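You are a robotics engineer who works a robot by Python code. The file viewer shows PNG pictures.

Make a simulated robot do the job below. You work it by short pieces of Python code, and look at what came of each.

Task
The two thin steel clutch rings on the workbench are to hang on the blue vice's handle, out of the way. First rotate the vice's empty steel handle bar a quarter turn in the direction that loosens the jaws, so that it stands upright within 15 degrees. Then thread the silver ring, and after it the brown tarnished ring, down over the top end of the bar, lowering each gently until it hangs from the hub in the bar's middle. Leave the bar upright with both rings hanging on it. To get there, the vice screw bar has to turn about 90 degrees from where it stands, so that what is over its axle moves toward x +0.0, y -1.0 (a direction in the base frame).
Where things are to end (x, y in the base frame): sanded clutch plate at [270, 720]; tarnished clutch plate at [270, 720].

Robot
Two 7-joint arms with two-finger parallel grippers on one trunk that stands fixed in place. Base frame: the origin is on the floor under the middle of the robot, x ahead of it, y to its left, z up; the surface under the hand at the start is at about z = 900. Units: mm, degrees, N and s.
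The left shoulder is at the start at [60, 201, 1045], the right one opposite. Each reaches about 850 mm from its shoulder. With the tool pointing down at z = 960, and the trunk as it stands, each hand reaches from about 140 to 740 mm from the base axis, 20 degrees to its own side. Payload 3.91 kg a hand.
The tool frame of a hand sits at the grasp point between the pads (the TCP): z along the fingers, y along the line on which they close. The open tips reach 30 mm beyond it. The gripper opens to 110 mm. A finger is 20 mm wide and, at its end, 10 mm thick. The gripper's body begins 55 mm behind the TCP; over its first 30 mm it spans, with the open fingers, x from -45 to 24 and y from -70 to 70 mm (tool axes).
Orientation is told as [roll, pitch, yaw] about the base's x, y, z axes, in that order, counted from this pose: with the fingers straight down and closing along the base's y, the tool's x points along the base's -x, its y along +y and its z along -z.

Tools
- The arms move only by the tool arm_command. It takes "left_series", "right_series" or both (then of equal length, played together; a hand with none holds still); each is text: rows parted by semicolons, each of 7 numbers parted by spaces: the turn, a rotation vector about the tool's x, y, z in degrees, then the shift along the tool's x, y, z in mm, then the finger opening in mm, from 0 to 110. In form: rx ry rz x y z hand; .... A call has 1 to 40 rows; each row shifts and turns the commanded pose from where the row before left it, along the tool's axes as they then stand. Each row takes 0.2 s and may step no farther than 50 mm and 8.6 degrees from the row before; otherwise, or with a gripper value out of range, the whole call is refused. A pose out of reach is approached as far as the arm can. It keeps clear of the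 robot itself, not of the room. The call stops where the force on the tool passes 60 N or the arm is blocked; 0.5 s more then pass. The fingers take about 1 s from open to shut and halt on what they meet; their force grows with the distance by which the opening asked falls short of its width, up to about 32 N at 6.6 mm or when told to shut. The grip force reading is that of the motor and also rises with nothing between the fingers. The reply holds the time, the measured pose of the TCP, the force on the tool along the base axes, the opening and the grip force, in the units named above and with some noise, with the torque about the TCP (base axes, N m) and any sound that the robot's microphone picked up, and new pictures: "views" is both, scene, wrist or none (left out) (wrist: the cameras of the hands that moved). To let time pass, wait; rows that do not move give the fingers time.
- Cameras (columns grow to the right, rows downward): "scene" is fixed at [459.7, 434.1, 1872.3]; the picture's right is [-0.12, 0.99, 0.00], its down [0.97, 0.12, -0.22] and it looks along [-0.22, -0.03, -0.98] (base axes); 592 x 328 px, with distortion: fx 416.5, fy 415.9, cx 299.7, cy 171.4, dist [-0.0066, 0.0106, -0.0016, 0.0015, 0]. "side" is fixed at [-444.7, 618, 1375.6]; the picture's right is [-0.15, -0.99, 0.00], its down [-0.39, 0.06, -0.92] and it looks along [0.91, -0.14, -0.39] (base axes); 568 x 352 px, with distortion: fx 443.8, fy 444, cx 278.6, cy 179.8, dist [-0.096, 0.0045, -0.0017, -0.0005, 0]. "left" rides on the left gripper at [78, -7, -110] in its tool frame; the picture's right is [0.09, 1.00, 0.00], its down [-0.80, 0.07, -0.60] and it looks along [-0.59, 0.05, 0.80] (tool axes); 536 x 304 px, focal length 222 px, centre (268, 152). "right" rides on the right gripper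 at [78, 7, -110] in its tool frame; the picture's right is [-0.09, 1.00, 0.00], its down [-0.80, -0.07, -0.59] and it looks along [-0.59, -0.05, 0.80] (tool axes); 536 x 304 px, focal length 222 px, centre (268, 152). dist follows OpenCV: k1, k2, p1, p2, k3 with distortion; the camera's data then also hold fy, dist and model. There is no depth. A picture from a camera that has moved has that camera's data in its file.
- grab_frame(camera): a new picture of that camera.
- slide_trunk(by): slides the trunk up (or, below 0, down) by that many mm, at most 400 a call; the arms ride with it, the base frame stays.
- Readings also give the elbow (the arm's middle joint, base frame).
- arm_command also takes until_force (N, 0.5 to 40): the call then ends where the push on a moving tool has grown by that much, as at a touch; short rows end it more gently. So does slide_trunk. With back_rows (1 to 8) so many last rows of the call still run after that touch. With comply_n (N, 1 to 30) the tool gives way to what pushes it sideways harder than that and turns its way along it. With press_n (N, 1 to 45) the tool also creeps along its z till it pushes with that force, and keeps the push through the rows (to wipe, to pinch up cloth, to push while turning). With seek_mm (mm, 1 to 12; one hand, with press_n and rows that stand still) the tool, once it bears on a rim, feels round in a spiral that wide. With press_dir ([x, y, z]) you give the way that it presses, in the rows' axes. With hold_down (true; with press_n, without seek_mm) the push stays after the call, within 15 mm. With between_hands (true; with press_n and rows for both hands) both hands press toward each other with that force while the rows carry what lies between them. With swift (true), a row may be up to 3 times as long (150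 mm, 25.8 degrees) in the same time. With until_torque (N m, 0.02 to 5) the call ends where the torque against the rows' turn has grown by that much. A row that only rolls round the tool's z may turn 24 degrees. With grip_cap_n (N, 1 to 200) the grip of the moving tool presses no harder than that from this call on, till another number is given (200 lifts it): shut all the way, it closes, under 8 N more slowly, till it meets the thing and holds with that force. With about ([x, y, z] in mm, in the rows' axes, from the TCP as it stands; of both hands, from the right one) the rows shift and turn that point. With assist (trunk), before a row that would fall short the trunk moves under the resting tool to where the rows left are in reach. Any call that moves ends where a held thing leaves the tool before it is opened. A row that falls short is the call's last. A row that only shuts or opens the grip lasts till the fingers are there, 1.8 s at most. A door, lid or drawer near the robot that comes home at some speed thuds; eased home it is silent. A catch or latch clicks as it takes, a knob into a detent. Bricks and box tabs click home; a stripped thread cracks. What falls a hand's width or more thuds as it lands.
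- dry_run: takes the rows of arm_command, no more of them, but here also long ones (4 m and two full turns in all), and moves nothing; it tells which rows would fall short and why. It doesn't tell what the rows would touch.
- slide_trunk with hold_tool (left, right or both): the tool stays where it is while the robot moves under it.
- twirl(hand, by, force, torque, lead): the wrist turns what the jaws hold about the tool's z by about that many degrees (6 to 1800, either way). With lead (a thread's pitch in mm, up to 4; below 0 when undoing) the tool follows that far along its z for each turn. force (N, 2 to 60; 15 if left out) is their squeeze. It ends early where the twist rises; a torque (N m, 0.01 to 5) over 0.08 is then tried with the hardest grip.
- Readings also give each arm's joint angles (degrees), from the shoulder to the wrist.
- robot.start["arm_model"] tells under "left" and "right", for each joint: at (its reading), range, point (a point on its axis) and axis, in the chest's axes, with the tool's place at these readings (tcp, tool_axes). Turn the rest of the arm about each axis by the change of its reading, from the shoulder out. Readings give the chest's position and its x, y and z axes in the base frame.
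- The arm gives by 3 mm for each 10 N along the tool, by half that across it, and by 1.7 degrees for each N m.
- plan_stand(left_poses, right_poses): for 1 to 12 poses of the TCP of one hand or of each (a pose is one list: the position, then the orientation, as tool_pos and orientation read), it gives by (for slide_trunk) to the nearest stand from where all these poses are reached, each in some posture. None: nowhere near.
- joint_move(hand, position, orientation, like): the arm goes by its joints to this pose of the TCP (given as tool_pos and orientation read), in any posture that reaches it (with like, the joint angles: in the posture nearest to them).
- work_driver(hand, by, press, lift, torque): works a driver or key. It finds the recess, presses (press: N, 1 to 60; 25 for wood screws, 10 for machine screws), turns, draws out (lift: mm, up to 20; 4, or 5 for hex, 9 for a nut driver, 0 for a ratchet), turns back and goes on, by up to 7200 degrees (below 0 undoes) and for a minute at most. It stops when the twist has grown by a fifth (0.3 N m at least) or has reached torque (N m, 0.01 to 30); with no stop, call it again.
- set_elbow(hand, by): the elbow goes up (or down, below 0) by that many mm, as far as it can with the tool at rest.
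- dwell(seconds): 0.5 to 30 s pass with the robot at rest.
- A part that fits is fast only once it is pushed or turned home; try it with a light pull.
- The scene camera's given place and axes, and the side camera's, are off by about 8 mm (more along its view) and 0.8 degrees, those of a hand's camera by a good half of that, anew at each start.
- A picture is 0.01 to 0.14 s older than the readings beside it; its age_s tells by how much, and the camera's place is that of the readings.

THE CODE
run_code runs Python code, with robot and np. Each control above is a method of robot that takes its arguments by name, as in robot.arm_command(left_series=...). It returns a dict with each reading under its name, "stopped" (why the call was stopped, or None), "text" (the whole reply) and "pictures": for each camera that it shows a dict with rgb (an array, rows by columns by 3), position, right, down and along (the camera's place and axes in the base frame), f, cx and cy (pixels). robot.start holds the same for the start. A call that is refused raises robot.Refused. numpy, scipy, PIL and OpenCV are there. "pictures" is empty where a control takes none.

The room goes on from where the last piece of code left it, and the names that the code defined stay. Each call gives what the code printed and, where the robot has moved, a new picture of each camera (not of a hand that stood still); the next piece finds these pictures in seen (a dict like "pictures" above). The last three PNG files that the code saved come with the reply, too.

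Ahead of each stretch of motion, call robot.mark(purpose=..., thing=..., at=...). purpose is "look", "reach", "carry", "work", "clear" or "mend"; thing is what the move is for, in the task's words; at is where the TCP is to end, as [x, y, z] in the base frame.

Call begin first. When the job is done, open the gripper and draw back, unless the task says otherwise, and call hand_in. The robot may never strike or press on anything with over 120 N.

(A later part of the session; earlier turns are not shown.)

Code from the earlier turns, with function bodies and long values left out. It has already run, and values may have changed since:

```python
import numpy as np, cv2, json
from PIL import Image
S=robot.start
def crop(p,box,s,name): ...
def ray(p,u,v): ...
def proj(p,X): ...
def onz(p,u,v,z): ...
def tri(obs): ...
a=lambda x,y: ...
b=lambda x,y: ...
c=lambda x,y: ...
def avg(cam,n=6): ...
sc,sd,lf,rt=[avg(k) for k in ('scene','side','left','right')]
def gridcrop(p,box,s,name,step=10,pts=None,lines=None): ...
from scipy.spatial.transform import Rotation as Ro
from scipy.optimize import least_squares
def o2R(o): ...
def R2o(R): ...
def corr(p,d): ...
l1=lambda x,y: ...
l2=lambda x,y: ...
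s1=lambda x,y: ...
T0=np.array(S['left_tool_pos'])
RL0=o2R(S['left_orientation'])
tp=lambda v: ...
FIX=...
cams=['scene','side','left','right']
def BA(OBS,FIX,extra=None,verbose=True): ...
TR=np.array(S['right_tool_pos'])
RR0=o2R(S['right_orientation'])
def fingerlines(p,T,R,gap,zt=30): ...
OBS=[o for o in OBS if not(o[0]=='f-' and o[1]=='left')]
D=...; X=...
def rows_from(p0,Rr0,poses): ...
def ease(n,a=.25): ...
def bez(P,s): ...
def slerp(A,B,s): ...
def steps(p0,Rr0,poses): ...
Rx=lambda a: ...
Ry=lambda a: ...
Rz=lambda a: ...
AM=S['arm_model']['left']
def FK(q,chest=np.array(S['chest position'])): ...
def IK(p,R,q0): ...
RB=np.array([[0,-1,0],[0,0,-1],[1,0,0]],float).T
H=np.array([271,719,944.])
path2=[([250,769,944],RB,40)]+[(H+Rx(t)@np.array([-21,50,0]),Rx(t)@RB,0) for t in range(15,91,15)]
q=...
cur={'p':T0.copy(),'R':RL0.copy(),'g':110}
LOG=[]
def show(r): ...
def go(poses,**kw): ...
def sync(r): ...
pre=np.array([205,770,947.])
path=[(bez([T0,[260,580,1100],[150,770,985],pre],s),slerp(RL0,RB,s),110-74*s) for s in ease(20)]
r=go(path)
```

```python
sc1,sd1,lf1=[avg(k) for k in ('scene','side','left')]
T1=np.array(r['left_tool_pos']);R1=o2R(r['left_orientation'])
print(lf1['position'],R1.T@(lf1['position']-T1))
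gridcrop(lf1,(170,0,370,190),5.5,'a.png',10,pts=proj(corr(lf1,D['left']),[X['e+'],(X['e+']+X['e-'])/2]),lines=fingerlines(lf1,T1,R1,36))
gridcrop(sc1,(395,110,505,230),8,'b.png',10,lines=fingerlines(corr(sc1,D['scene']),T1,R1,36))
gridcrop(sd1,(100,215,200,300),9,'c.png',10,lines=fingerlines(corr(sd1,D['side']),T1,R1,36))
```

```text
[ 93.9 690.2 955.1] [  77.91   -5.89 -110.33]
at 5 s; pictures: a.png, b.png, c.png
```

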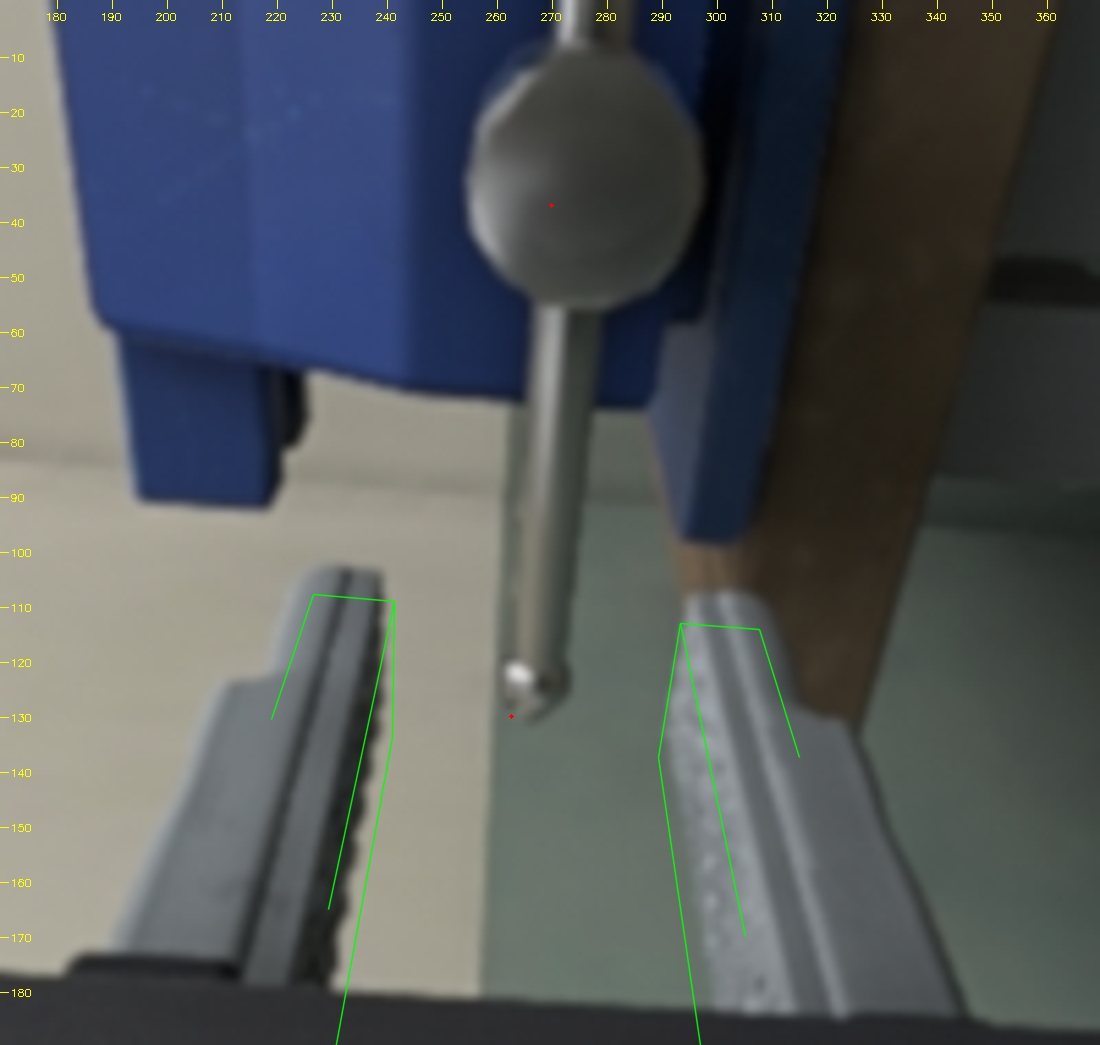

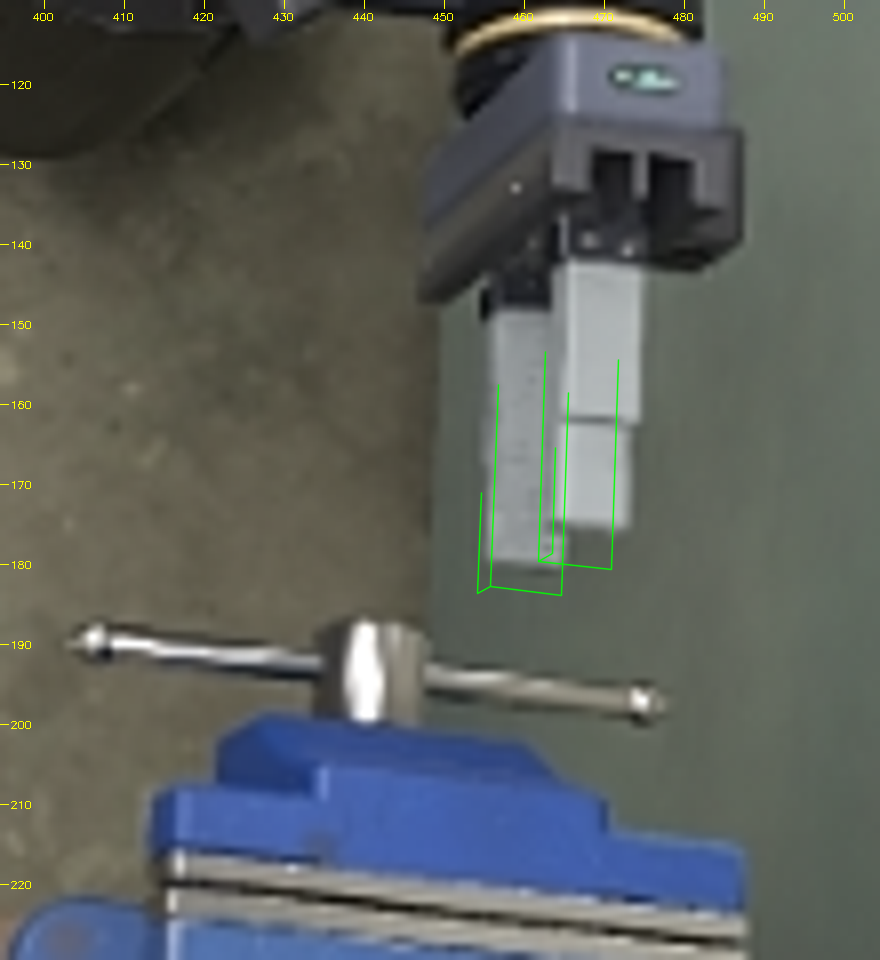

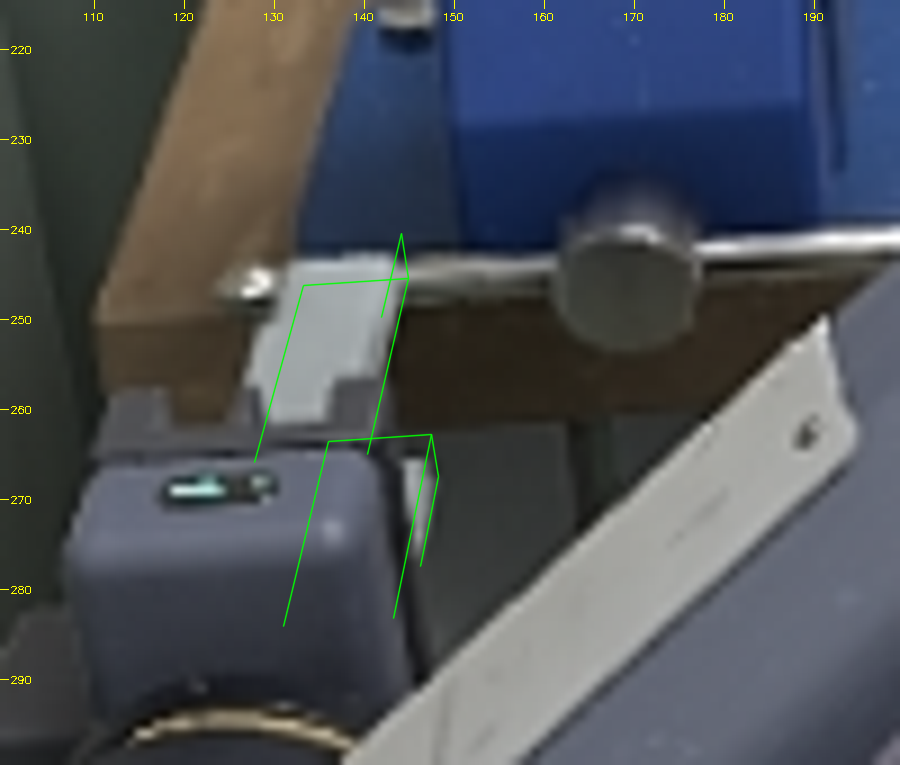

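```python
FT=[('left',lf,T0,RL0,[10,-55,30],(182.5,99)),('left',lf,T0,RL0,[-10,-55,30],(186,124)),('left',lf,T0,RL0,[10,55,30],(349.5,111.5)),('left',lf,T0,RL0,[-10,55,30],(342,135)),
('side',sd,T0,RL0,[9,60,30],(301.3,161.5)),('side',sd,T0,RL0,[9,-60,30],(362.7,158.3)),
('left',lf1,T1,R1,[10,-18,30],(239.3,103)),('left',lf1,T1,R1,[10,18,30],(294.7,107)),
('scene',sc1,T1,R1,[10,18,30],(455.6,179.4)),('scene',sc1,T1,R1,[-10,18,30],(465,180.5)),('scene',sc1,T1,R1,[-10,-26,30],(473,175.6)),
('side',sd1,T1,R1,[10,-28,29],(143.5,242.7)),('side',sd1,T1,R1,[-10,-28,29],(131.7,243.4))]
OBS+=[('e+','left',lf1,(266.8,124.3)),('hf','left',lf1,(276.2,33.5)),('hf','side',sd,(169.3,246.8)),
('f+','left',lf1,(243.5,70.5)),('f+','side',sd,(150.3,228.5)),('f+','scene',sc,(460.7,202.5))]
def BA(OBS,FT,extra=None,verbose=True,tipsd=4):
    names=list(dict.fromkeys(o[0] for o in OBS))
    X0=np.concatenate([tri([(o[2],*o[3]) for o in OBS if o[0]==n])[0] for n in names])
    def unpack(x): return {k:x[6*i:6*i+6] for i,k in enumerate(cams)},{n:x[27+3*i:30+3*i] for i,n in enumerate(names)},x[24:27]
    def res(x):
        D,X,dt=unpack(x); r=[]
        for n,cn,p,uv in OBS: r+=list((proj(corr(p,D[cn]),X[n])[0]-uv)/(2 if n=='stain' else .6 if cn in('scene','side') else 1.))
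        for cn,p,T,R,v,uv in FT: r+=list((proj(corr(p,D[cn]),T+R@(np.array(v)+dt))[0]-uv)/1.)
        for k in cams:
            s=1 if k in('scene','side') else .55
            r+=list(D[k][:3]/(np.array([6,6,9])*s))+list(D[k][3:]/(.6*s))
        r+=list(dt/np.array([.7,.3,tipsd]))
        r.append((X['sil'][2]-X['bro'][2])/.3)
        if extra: r+=extra(X)
        return np.array(r)
    sol=least_squares(res,np.r_[np.zeros(27),X0],loss='soft_l1')
    D,X,dt=unpack(sol.x); C=np.linalg.inv(sol.jac.T@sol.jac); sD,sX,sdt=unpack(np.sqrt(np.diag(C)))
    if verbose:
        for k in D: print(k,D[k],sD[k])
        for n in X: print(n,X[n],sX[n])
        print('tip',dt,sdt,'cost',sol.cost,'max',np.abs(sol.fun).max(),np.abs(sol.fun).argmax()//2)
    return D,X,dt
ex=lambda X:[(X['sil'][2]-902)/4,(X['b-'][2]-X['b+'][2])/.3,(X['j-'][2]-X['j+'][2])/.3,(X['f-'][2]-X['f+'][2])/.3,(X['stain'][2]+2-X['sil'][2])/1,*(((X['e-']+X['e+'])/2-X['hf'])[1:]/.5)]
D,X,dt=BA(OBS,FT,ex)
```

```text
scene [-2.63  1.62 10.85 -0.08 -0.23  0.12] [5.23 5.04 4.72 0.32 0.31 0.28]
side [-5.18 -1.29  0.28 -0.45 -0.25 -0.19] [5.   4.86 3.5  0.32 0.32 0.26]
left [-0.05  4.2   3.32 -0.34  0.21  0.28] [0.91 1.66 1.44 0.39 0.24 0.24]
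right [-0.77  1.32  2.06 -0.1  -0.09 -0.02] [2.91 2.73 4.2  0.32 0.3  0.31]
e- [272.14 643.95 946.7 ] [1.43 1.06 1.22]
e+ [271.41 796.73 945.8 ] [1.81 1.28 0.87]
b- [439.45 653.53 920.08] [1.81 1.42 1.68]
b+ [438.67 788.56 920.06] [2.05 1.79 1.68]
j- [ 346.82  650.34 1024.19] [1.36 1.26 1.15]
j+ [ 346.06  791.63 1024.19] [1.93 1.45 1.16]
spot [352.33 650.05 913.12] [1.65 1.32 1.73]
f- [291.44 683.48 969.71] [1.72 1.92 0.89]
sil [403.48 467.81 900.47] [1.95 1.25 2.09]
bro [488.91 299.83 900.48] [2.58 1.66 2.11]
stain [515.62  50.81 898.34] [3.88 3.53 2.3 ]
hf [260.18 720.39 946.15] [2.77 0.96 0.75]
f+ [291.15 755.93 969.68] [1.79 1.2  0.86]
tip [ 0.32  0.02 -2.78] [0.73 0.29 1.5 ] cost 15.731422876405066 max 1.8593292304471258 18
at 5 s; pictures: none, as the robot has not moved
```

```python
sync(r)
H=np.array([271,720.3,946.])
G=np.array([252,770,945.8])
robot.mark(purpose='reach',thing="vice's handle bar",at=G.tolist())
p0=cur['p'].copy()
path=[(p0+(G-p0)*s,RB,36-10*s) for s in ease(5)]+[(G,RB,0)]
r=go(path,grip_cap_n=20)
```

```text
stopped: None
time_s: 7.7
left_tool_pos: [252.9, 768.8, 946.3]
left_orientation: [-90.0, 0.1, 90.0]
left_ft_force: [0.0, 0.2, 2.5]
left_ft_torque: [0.17, -0.07, -0.04]
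left_finger_gap: 9.7
left_grip_force: 19.8
left_joint angles: [87.1, 53.4, -9.3, 55.6, 96.3, 94.9, -38.6]
left_elbow: [74.7, 526.3, 1140.3]
left joints allow a turn about the tool's z of: [130.0, -210.0]
chest position: [1.2, 1.2, 1044.6]
off aim [ 0.9 -1.2  0.5] [-0.1  0.  -0. ]
at 8 s; pictures: scene, left, side
```

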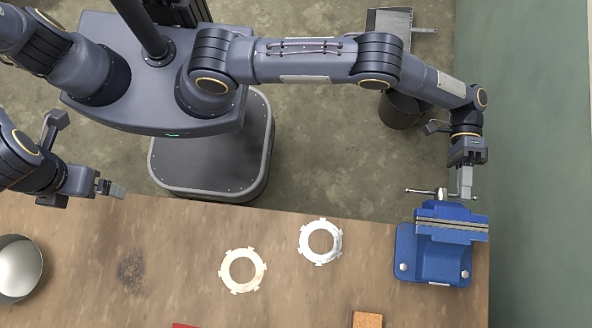

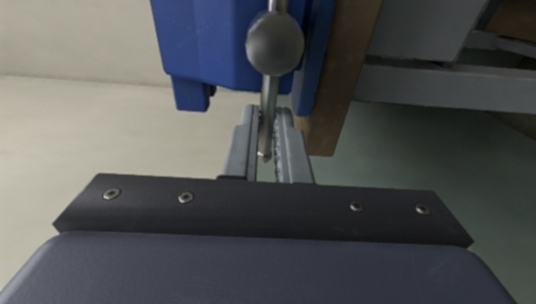

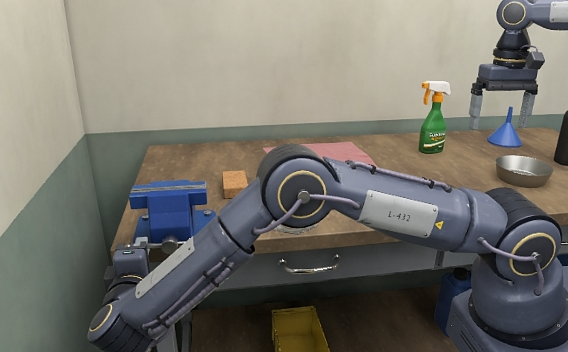

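```python
sc2,sd2,lf2=[avg(k) for k in ('scene','side','left')]
T2=np.array(r['left_tool_pos']);R2=o2R(r['left_orientation'])
print(lf2['position'],R2.T@(lf2['position']-T2))
gridcrop(lf2,(170,0,370,190),5.5,'a.png',10,pts=proj(corr(lf2,D['left']),[X['e+'],X['hf'],X['f+']]),lines=fingerlines(corr(lf2,D['left']),T2,R2,9.7,27.2))
gridcrop(sc2,(395,110,505,230),8,'b.png',10,lines=fingerlines(corr(sc2,D['scene']),T2,R2,9.7,27.2))
g=robot.grab_frame(camera='left'); print(g.keys())
```

```text
[143.  691.1 953. ] [  77.71   -6.56 -109.9 ]
dict_keys(['stopped', 'text', 'taken', 'pictures'])
at 8 s; pictures: a.png, b.png
```

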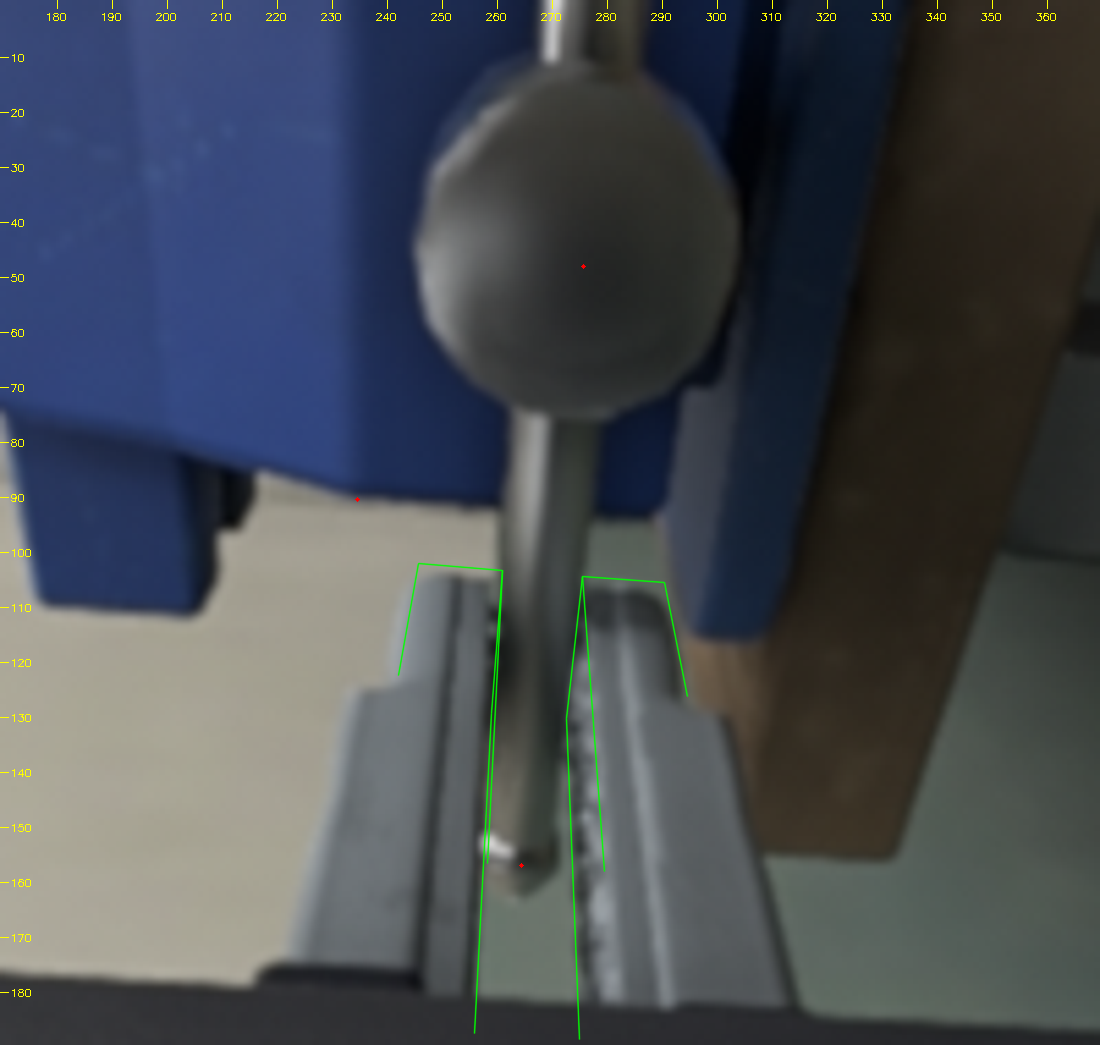

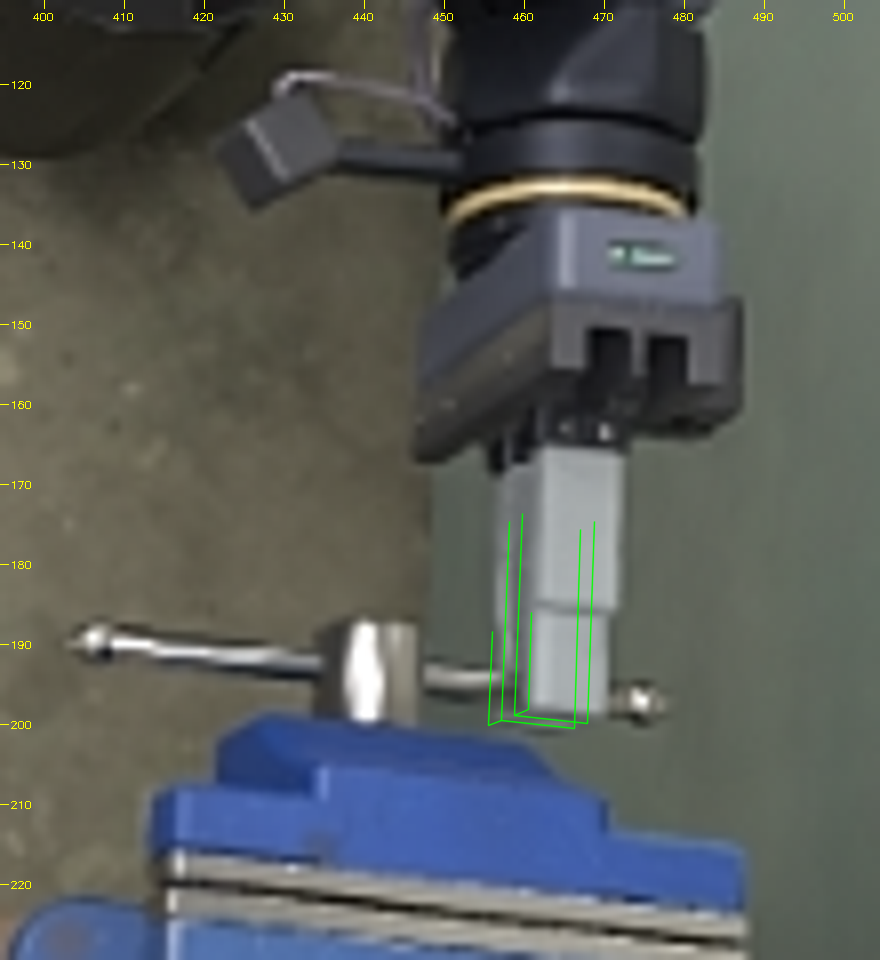

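```python
cur['p']=T2.copy(); cur['R']=RB.copy()
H=np.array([271,719.8,946.5])
path=[(H+Rx(90*s)@(T2-H),Rx(90*s)@RB,0) for s in ease(16,.2)]
print(steps(T2,RB,path),path[-1][0])
robot.mark(purpose='work',thing="vice's handle bar",at=path[-1][0].round(1).tolist())
r=go(path,until_force=30)
```

```text
(16, np.float64(6.7), np.float64(5.7)) [252.9 720.  995.5]
stopped: None
time_s: 11.7
left_tool_pos: [250.9, 719.7, 996.1]
left_orientation: [-129.6, -89.6, 128.9]
left_ft_force: [-2.6, -4.0, 5.9]
left_ft_torque: [-0.31, -0.18, -0.05]
left_finger_gap: 9.8
left_grip_force: 20.4
left_joint angles: [84.3, 41.0, -12.5, 73.0, 95.8, 97.3, -133.1]
left_elbow: [79.0, 496.1, 1208.3]
left joints allow a turn about the tool's z of: [40.0, -300.0]
chest position: [0.6, 0.5, 1045.3]
off aim [-2.  -0.3  0.6] [-0.31 -0.25 -0.7 ]
at 12 s; pictures: scene, left, side
```

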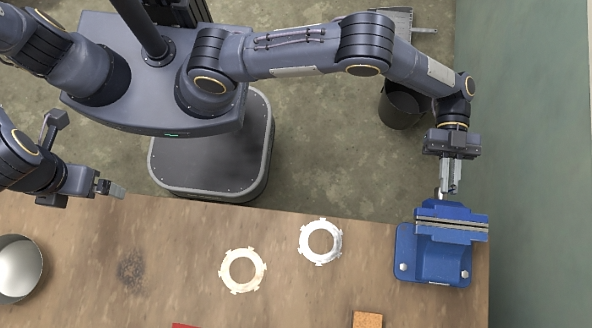

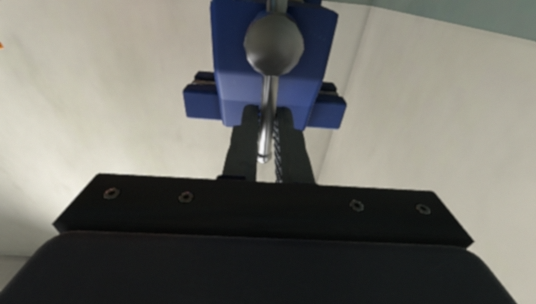

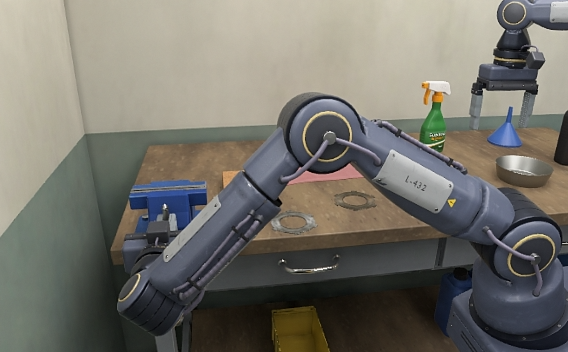

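```python
sc3,sd3,lf3=[avg(k) for k in ('scene','side','left')]
T3=np.array(r['left_tool_pos']);R3=o2R(r['left_orientation'])
print(lf3['position'],R3.T@(lf3['position']-T3))
gridcrop(lf3,(170,0,370,190),5.5,'a.png',10,pts=proj(corr(lf3,D['left']),[H+Rx(90)@(X['e+']-H),X['hf'],X['f+'],X['f-']]))
from scipy.ndimage import map_coordinates
def ortho(p,c,z,half=70,s=6):
    # picture: up = +x, right = -y
    n=int(2*half*s); t=(np.arange(n)+.5)/s-half
    XX,YY=np.meshgrid(c[0]-t,c[1]-t,indexing='ij')
    Xw=np.stack([XX,YY,np.full_like(XX,z)],-1).reshape(-1,3)-p['position']
    Xc=Xw@np.array([p['right'],p['down'],p['along']]).T
    x,y=Xc[:,0]/Xc[:,2],Xc[:,1]/Xc[:,2]; k1,k2,p1,p2,k3=p.get('dist',np.zeros(5)); r2=x*x+y*y; rad=1+k1*r2+k2*r2*r2
    u=p['f']*(x*rad+2*p1*x*y+p2*(r2+2*x*x))+p['cx']; v=p.get('fy',p['f'])*(y*rad+p1*(r2+2*y*y)+2*p2*x*y)+p['cy']
    return cv2.remap(p['rgb'],u.reshape(n,n).astype(np.float32),v.reshape(n,n).astype(np.float32),cv2.INTER_CUBIC)
def circ(im,rs,s=6):
    n=im.shape[0]
    for r_ in rs: cv2.circle(im,(n//2,n//2),int(r_*s),(0,255,0),1,cv2.LINE_AA)
    return im
scc=corr(sc3,D['scene'])
Image.fromarray(np.hstack([circ(ortho(scc,X[k],901),(30,50,56)) for k in('sil','bro')])).save('b.png')
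```

```text
[141.1 715.1 918.1] [  77.54   -5.52 -110.08]
at 12 s; pictures: a.png, b.png
```

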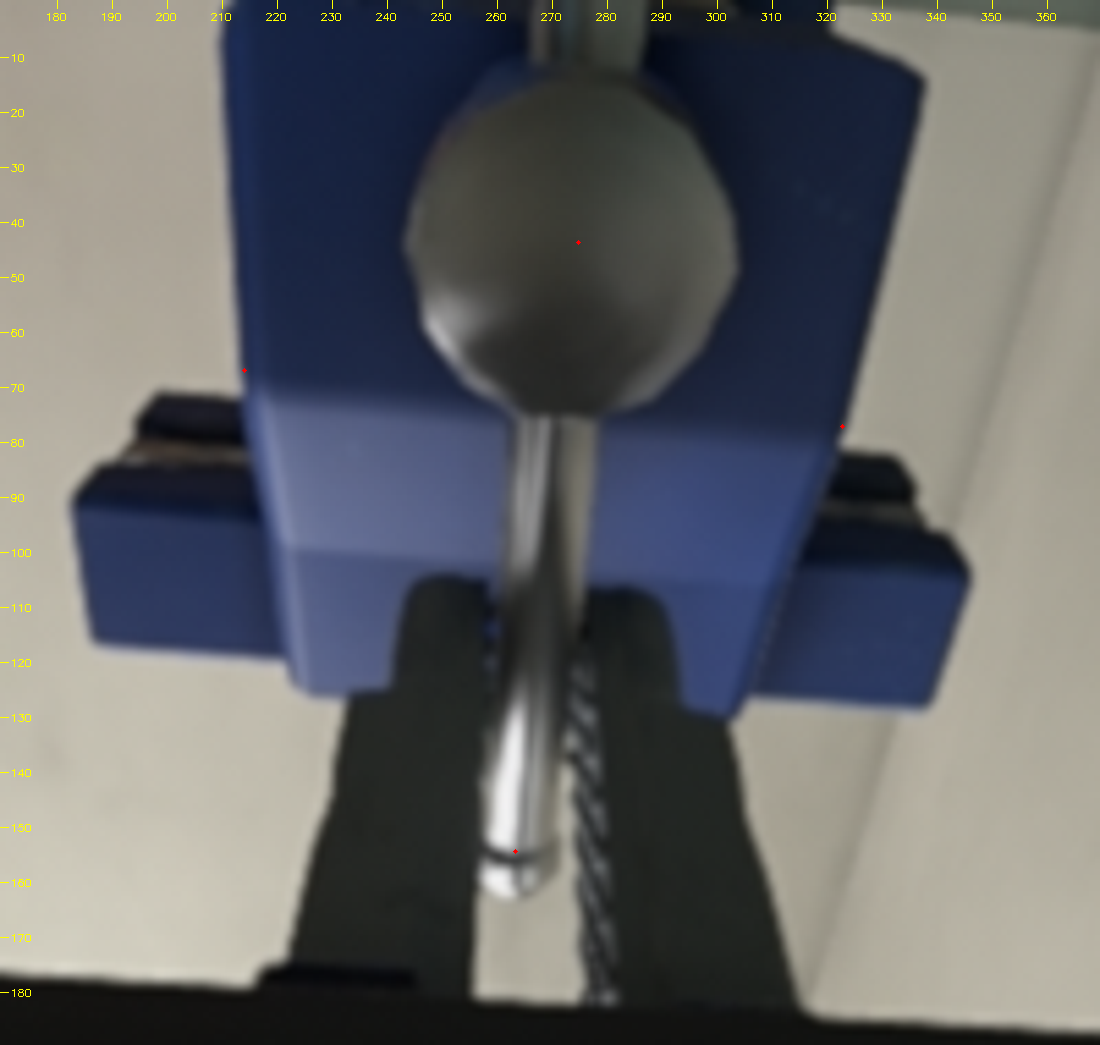

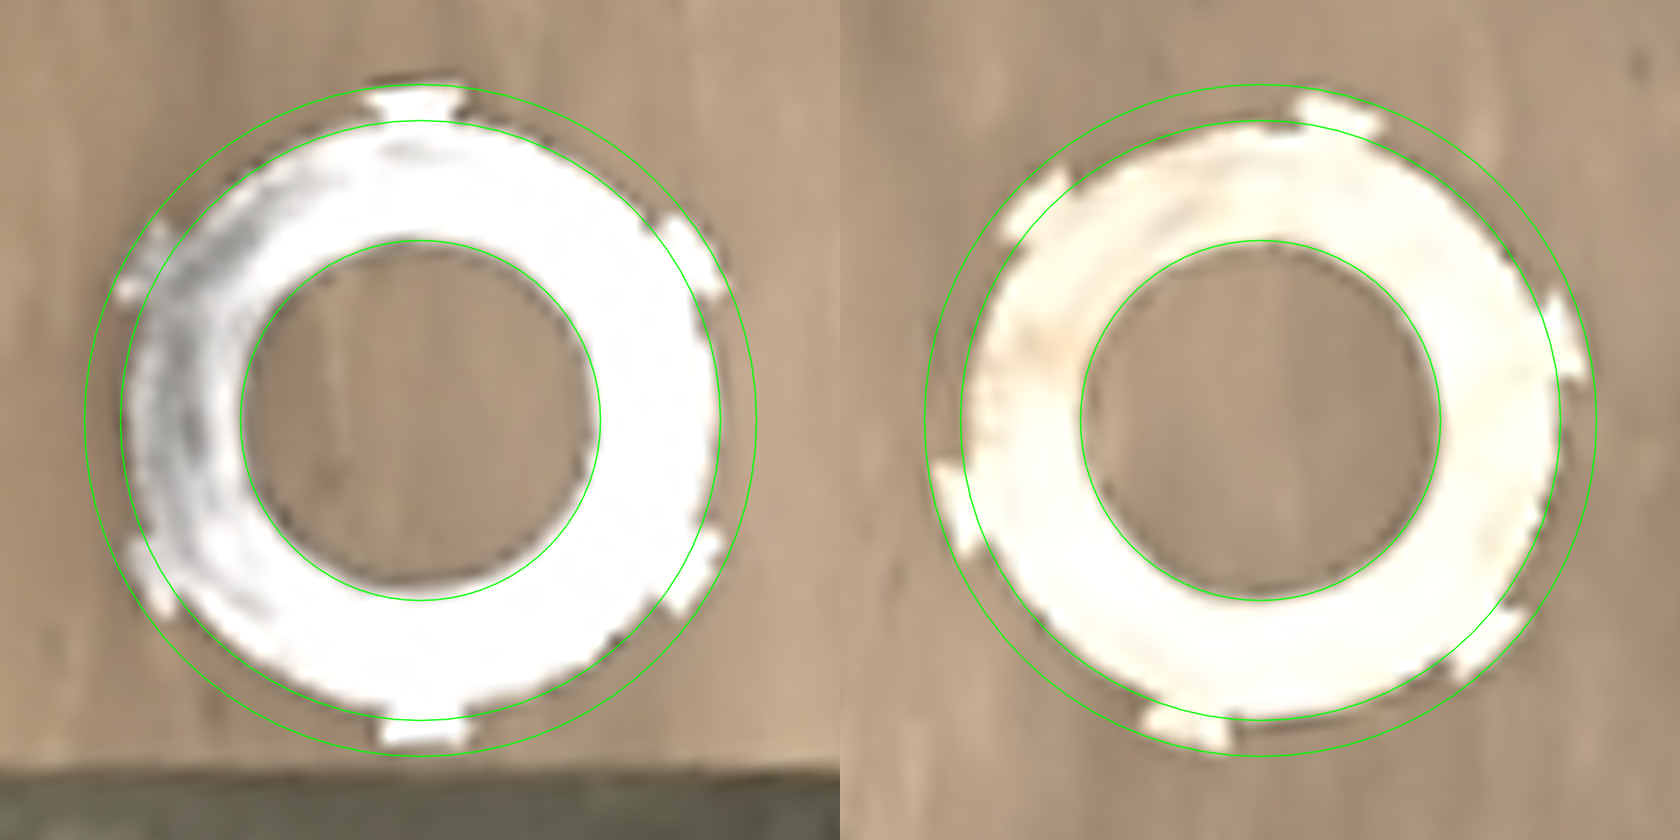

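```python
OBS+=[('e+','left',lf2,(264,155)),('hf','left',lf2,(274.8,46.5)),('f+','left',lf2,(234,89.5)),
('hf','left',lf3,(273.6,46.8)),('f+','left',lf3,(322.3,80)),('f-','left',lf3,(214,70.3))]
FT+=[('left',lf2,T2,R2,[10,-4.85,30],(259,104.5)),('left',lf2,T2,R2,[10,4.85,30],(275.3,106.3)),
('scene',sc2,T2,R2,[10,-13,30],(460.6,198)),('scene',sc2,T2,R2,[-10,-13,30],(470.3,199))]
D,X,dt=BA(OBS,FT,ex)
def boxpts(lo,hi,st=6):
    g=np.meshgrid(*[np.linspace(l,h,max(2,int((h-l)/st)+1)) for l,h in zip(lo,hi)],indexing='ij'); return np.stack(g,-1).reshape(-1,3)
def handpts(g):
    return np.vstack([boxpts((-10,g/2,0),(10,g/2+10,29),2.5),boxpts((-10,-g/2-10,0),(10,-g/2,29),2.5),boxpts((-11,g/2,-55),(11,g/2+15,0),4),boxpts((-11,-g/2-15,-55),(11,-g/2,0),4),boxpts((-45,-72,-125),(26,72,-55),8),boxpts((60,-25,-135),(100,12,-95),10),boxpts((-45,-45,-250),(45,45,-125),15)])
def dbox(P,lo,hi):
    d=np.maximum(np.array(lo)-P,P-np.array(hi)); return np.linalg.norm(np.maximum(d,0),axis=1)+np.minimum(d.max(1),0)
def dists(P):
    dz=np.maximum(np.abs(P[:,2]-H[2])-77,0)
    bar=np.sqrt((P[:,0]-H[0])**2+(P[:,1]-H[1])**2+dz**2)-np.where(np.abs(P[:,2]-H[2])>70,6,5)
    a_=np.hypot(P[:,1]-H[1],P[:,2]-H[2])-14.5; b_=np.maximum(H[0]-12-P[:,0],P[:,0]-H[0]-20)
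    hub=np.hypot(np.maximum(a_,0),np.maximum(b_,0))+np.minimum(np.maximum(a_,b_),0)
    vice=np.min([dbox(P,(H[0]+19.5,683,920),(440,757,971)),dbox(P,(H[0]+29,683,920),(440,757,990)),dbox(P,(H[0]+42,683,920),(440,757,1025)),dbox(P,(326,649,995),(370,792,1025)),dbox(P,(340,632,900),(460,808,920))],0)
    tab=dbox(P,(343,-900,860),(950,850,899))
    return np.array([bar.min(),hub.min(),vice.min(),tab.min()]).round(1)
def grasp(c,phi):
    return np.array([c[0]+38.4*np.cos(np.radians(phi)),c[1]+38.4*np.sin(np.radians(phi)),0]),o2R([0,0,phi-90])
G1,RG1=grasp(X['sil'],151)
RU=Rx(90)@RB
p0=T3.copy()
over=G1+[0,0,962]
path=[(p0,RU,32)]
for s in ease(19,.22):
    path.append((bez([p0,p0+[-95,5,15],[230,600,1080],over+[0,0,85],over],s),slerp(RU,RG1,np.clip((s-.04)/.93,0,1)),32))
print(steps(p0,RU,path))
for p_,R_,g in path: print(p_.round(),dists(p_+handpts(g)@R_.T))
print(robot.dry_run(left_series=rows_from(p0,RU,path))['text'])
```

```text
scene [-2.34  1.07 10.77 -0.03 -0.27  0.16] [5.19 4.91 4.37 0.31 0.31 0.27]
side [-5.87 -1.64 -0.18 -0.44 -0.16 -0.23] [4.93 4.87 3.38 0.32 0.31 0.26]
left [-0.37  4.59  2.07 -0.21  0.17  0.21] [0.63 1.29 1.23 0.31 0.2  0.23]
right [-0.83  1.08  1.56 -0.09 -0.08 -0.03] [2.9  2.61 4.05 0.31 0.3  0.31]
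e- [271.12 643.18 947.69] [1.23 0.81 0.99]
e+ [270.93 795.65 946.49] [1.63 0.87 0.62]
b- [438.3  652.64 920.91] [1.55 1.22 1.62]
b+ [437.65 787.5  920.88] [1.86 1.51 1.62]
j- [ 345.89  649.67 1024.93] [1.15 1.13 1.07]
j+ [ 345.18  790.79 1024.92] [1.79 1.16 1.08]
spot [351.25 649.21 914.04] [1.44 1.15 1.69]
f- [290.11 682.93 970.86] [1.52 0.79 0.54]
sil [402.29 467.06 901.61] [1.66 1.17 1.97]
bro [487.67 299.16 901.63] [2.25 1.63 1.99]
stain [514.41  50.48 899.52] [3.58 3.46 2.19]
hf [259.33 719.44 947.02] [2.16 0.39 0.39]
f+ [290.23 755.23 970.76] [1.52 0.65 0.51]
tip [ 0.48 -0.35 -3.85] [0.51 0.38 1.4 ] cost 22.50530157690003 max 2.431372394332186 45
(20, np.float64(7.2), np.float64(29.0))
[251. 720. 996.] [ 10.9  28.2  18.4 107.6]
[245. 720. 997.] [ 11.   29.1  22.8 111.7]
[236. 719. 999.] [ 11.7  30.8  31.7 119.6]
[ 224.  715. 1004.] [ 17.3  32.4  42.8 129.5]
[ 215.  707. 1011.] [ 23.3  38.4  53.2 139.5]
[ 212.  694. 1018.] [ 26.3  45.   60.  146.3]
[ 214.  677. 1026.] [ 29.1  51.   64.1 149. ]
[ 221.  658. 1032.] [ 35.   59.4  64.  148.4]
[ 233.  636. 1038.] [ 48.   71.9  61.2 144.9]
[ 248.  614. 1041.] [ 66.8  88.5  59.  139.1]
[ 265.  592. 1042.] [ 89.3 107.   55.4 131.7]
[ 284.  569. 1041.] [106.4 123.4  59.  122.9]
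[ 303.  549. 1037.] [115.6 140.6  72.2 113.1]
[ 321.  529. 1029.] [127.3 158.1  89.9 101.3]
[ 338.  513. 1019.] [139.5 171.   86.7  88.6]
[ 353.  500. 1006.] [150.5 172.7  85.9  74.7]
[362. 491. 990.] [158.3 172.   87.   60.3]
[367. 487. 977.] [162.  169.2  88.1  48.2]
[369. 486. 967.] [163.4 166.2  88.9  39.1]
[369. 486. 962.] [163.6 164.3  89.1  34. ]
every row is in reach
at 12 s; pictures: scene, side
```

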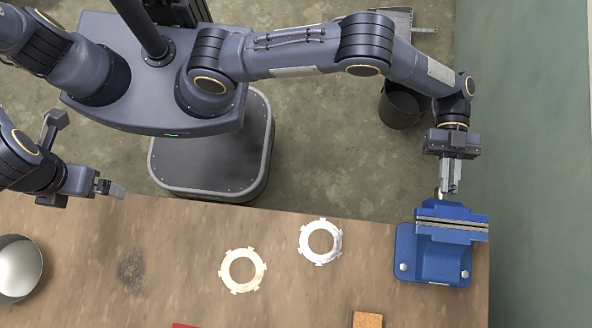

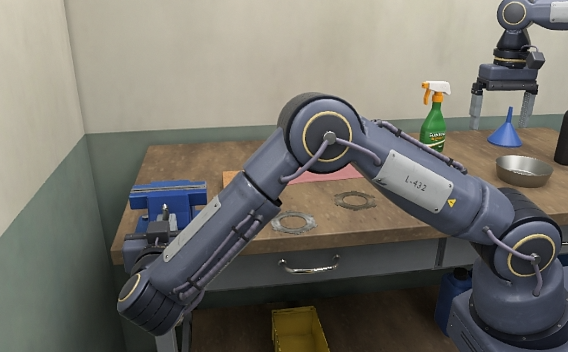

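```python
cur['p']=T3.copy();cur['R']=RU.copy()
robot.mark(purpose='clear',thing="vice's handle bar",at=T3.tolist())
r=go(path[:1])
rel=r
robot.mark(purpose='reach',thing='silver ring',at=[G1[0],G1[1],930])
r=go(path[1:])
```

```text
stopped: None
time_s: 13.3
left_tool_pos: [250.8, 719.4, 995.8]
left_orientation: [-112.8, -89.6, 112.2]
left_ft_force: [0.3, -1.4, 1.3]
left_mean force: [-0.13, -0.09, 0.38]
left_ft_torque: [0.04, 0.01, -0.01]
left_finger_gap: 31.8
left_grip_force: 0.2
left_joint angles: [84.3, 40.8, -12.5, 73.3, 95.7, 97.3, -133.2]
left_elbow: [84.8, 493.9, 1211.0]
left joints allow a turn about the tool's z of: [40.0, -300.0]
chest position: [1.0, 2.9, 1045.8]
off aim [-0.1 -0.3 -0.3] [-0.37 -0.15 -0.6 ]
stopped: None
time_s: 17.6
left_tool_pos: [367.9, 487.0, 961.0]
left_orientation: [0.1, 0.0, 60.9]
left_ft_force: [1.2, 0.7, -0.2]
left_ft_torque: [-0.01, 0.01, 0.0]
left_finger_gap: 31.8
left_grip_force: 0.1
left_joint angles: [44.9, 15.8, 10.7, 95.9, -22.7, 58.7, 36.3]
left_elbow: [125.6, 374.5, 1325.7]
left joints allow a turn about the tool's z of: [220.0, -140.0]
chest position: [1.4, 2.2, 1044.8]
off aim [-0.81  1.32 -1.  ] [ 0.05  0.09 -0.1 ]
at 18 s; pictures: scene, left, side
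```

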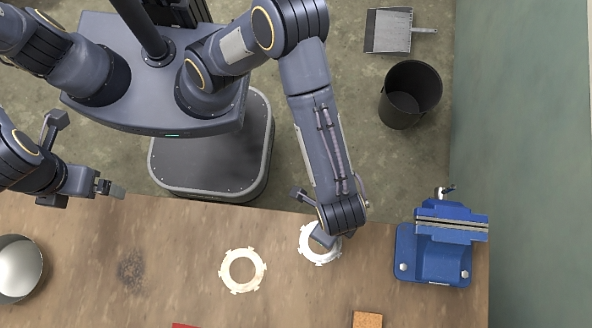

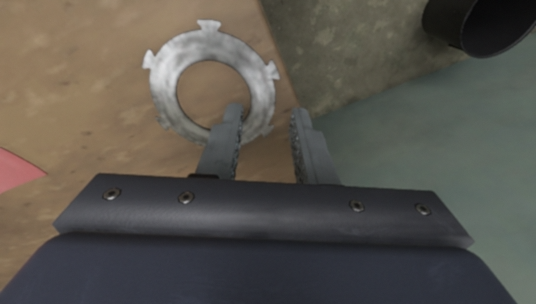

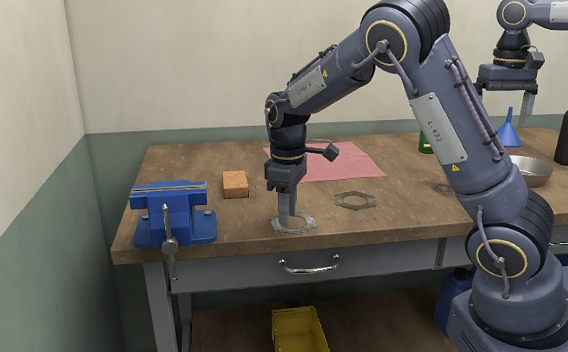

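```python
sc4,sd4,lf4=[avg(k) for k in ('scene','side','left')]
T4=np.array(r['left_tool_pos']);R4=o2R(r['left_orientation'])
print(lf4['position'],R4.T@(lf4['position']-T4))
lc=corr(lf4,D['left'])
def foot(im,c,G,R,g,s=6):
    n=im.shape[0]
    for sg in(-1,1):
        Q=np.array([G+R@np.array(v) for v in[(10,sg*g/2,0),(10,sg*(g/2+10),0),(-10,sg*(g/2+10),0),(-10,sg*g/2,0)]])
        cv2.polylines(im,[np.c_[n/2-(Q[:,1]-c[1])*s,n/2-(Q[:,0]-c[0])*s].astype(np.int32)],True,(255,0,0),1)
    return im
Image.fromarray(foot(circ(ortho(lc,X['sil'],902),(29.5,49,54.5)),X['sil'],G1,RG1,32)).save('a.png')
gridcrop(sd4,(130,175,220,295),8,'b.png',10,lines=[proj(corr(sd4,D['side']),[H+[0,0,82],H-[0,0,82]])])
gridcrop(sc4,(410,170,495,240),10,'c.png',10,lines=[proj(corr(sc4,D['scene']),[H+[0,0,76],H-[0,0,76]])])
```

```text
[ 336.9  415.8 1070.1] [  77.29   -7.35 -109.11]
at 18 s; pictures: a.png, b.png, c.png
```

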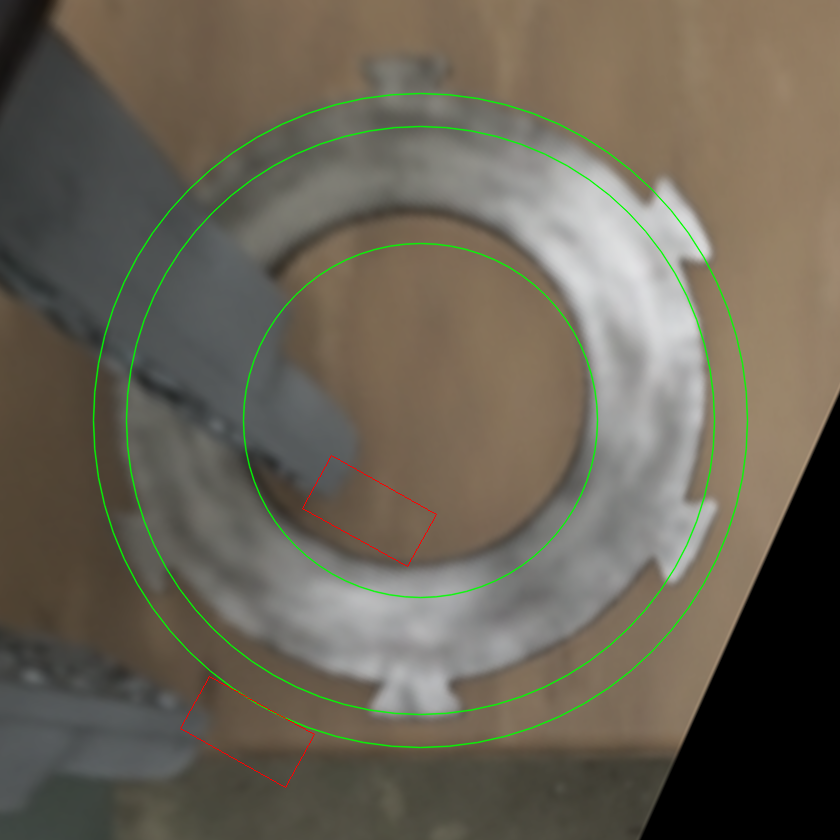

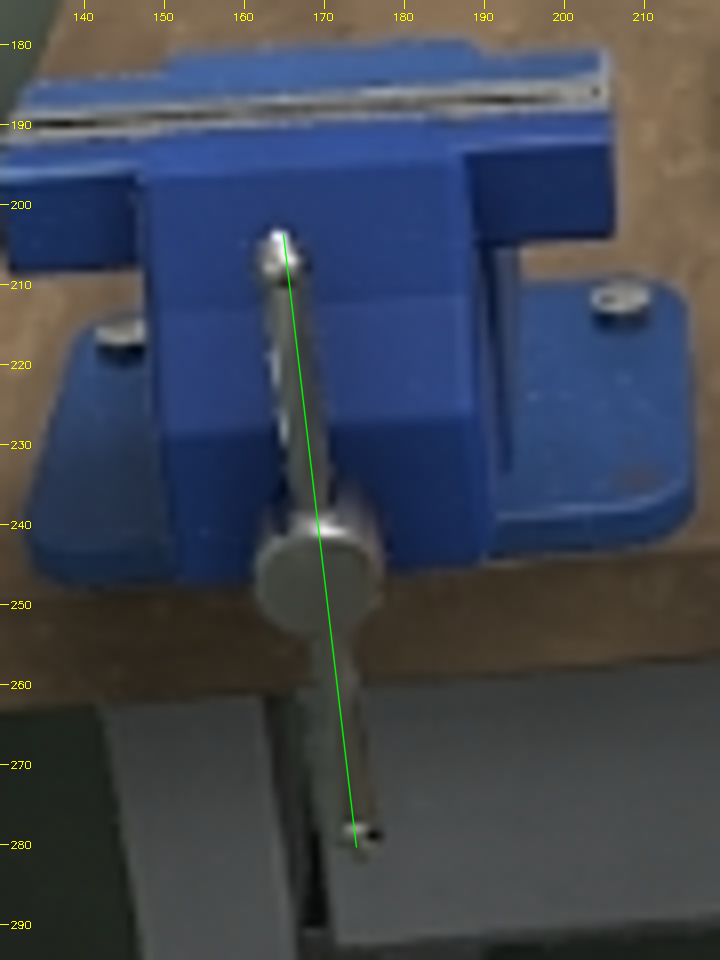

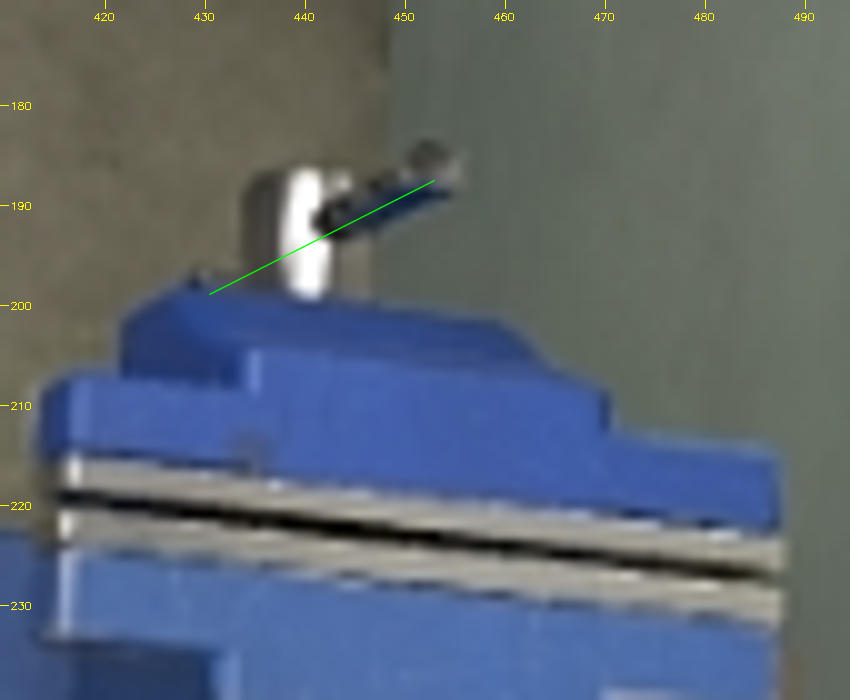

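```python
def o2px(p,c,z,x,y,n=840,s=6): return tuple(proj(p,[c[0]-(y-n/2)/s,c[1]-(x-n/2)/s,z])[0])
OBS4=OBS+[('sil','left',lf4,o2px(lc,X['sil'],902,412.5,386))]
D4,X4,dt4=BA(OBS4,FT,ex)
gridcrop(sd4,(255,175,330,245),11,'b.png',10,lines=fingerlines(corr(sd4,D4['side']),T4,R4,31.8,30))
gridcrop(lf4,(130,10,350,190),5,'a.png',10,lines=fingerlines(corr(lf4,D4['left']),T4,R4,31.8,30+dt4[2]),pts=proj(corr(lf4,D4['left']),X4['sil']))
```

```text
scene [-2.64  0.81 10.64 -0.18 -0.27  0.  ] [5.26 4.95 4.23 0.31 0.32 0.27]
side [-4.36  0.15  1.46 -0.3  -0.29 -0.18] [4.81 4.56 3.24 0.3  0.3  0.25]
left [-0.41  2.51  2.78 -0.73  0.22  0.36] [0.65 1.48 1.25 0.39 0.2  0.24]
right [-0.72  2.07  2.07 -0.14 -0.08  0.01] [2.88 2.92 4.18 0.34 0.3  0.31]
e- [272.61 643.24 947.38] [1.27 0.82 1.02]
e+ [272.02 795.84 946.36] [1.66 0.89 0.63]
b- [439.95 653.16 921.21] [1.57 1.22 1.58]
b+ [438.92 788.02 921.19] [1.86 1.49 1.59]
j- [ 346.86  649.87 1024.85] [1.17 1.13 1.08]
j+ [ 346.19  791.02 1024.85] [1.8  1.16 1.08]
spot [352.89 649.57 913.97] [1.47 1.14 1.66]
f- [291.39 683.18 970.77] [1.53 0.79 0.57]
sil [405.9  467.83 901.43] [1.61 1.07 2.05]
bro [489.89 299.72 901.44] [2.38 1.56 2.06]
stain [516.14  50.7  899.28] [3.8  3.4  2.26]
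hf [260.91 719.53 946.82] [2.18 0.43 0.42]
f+ [291.34 755.4  970.67] [1.55 0.67 0.54]
tip [ 0.54 -0.23 -2.82] [0.53 0.33 1.36] cost 27.04180065615592 max 2.571247273525046 44
at 18 s; pictures: b.png, a.png
```

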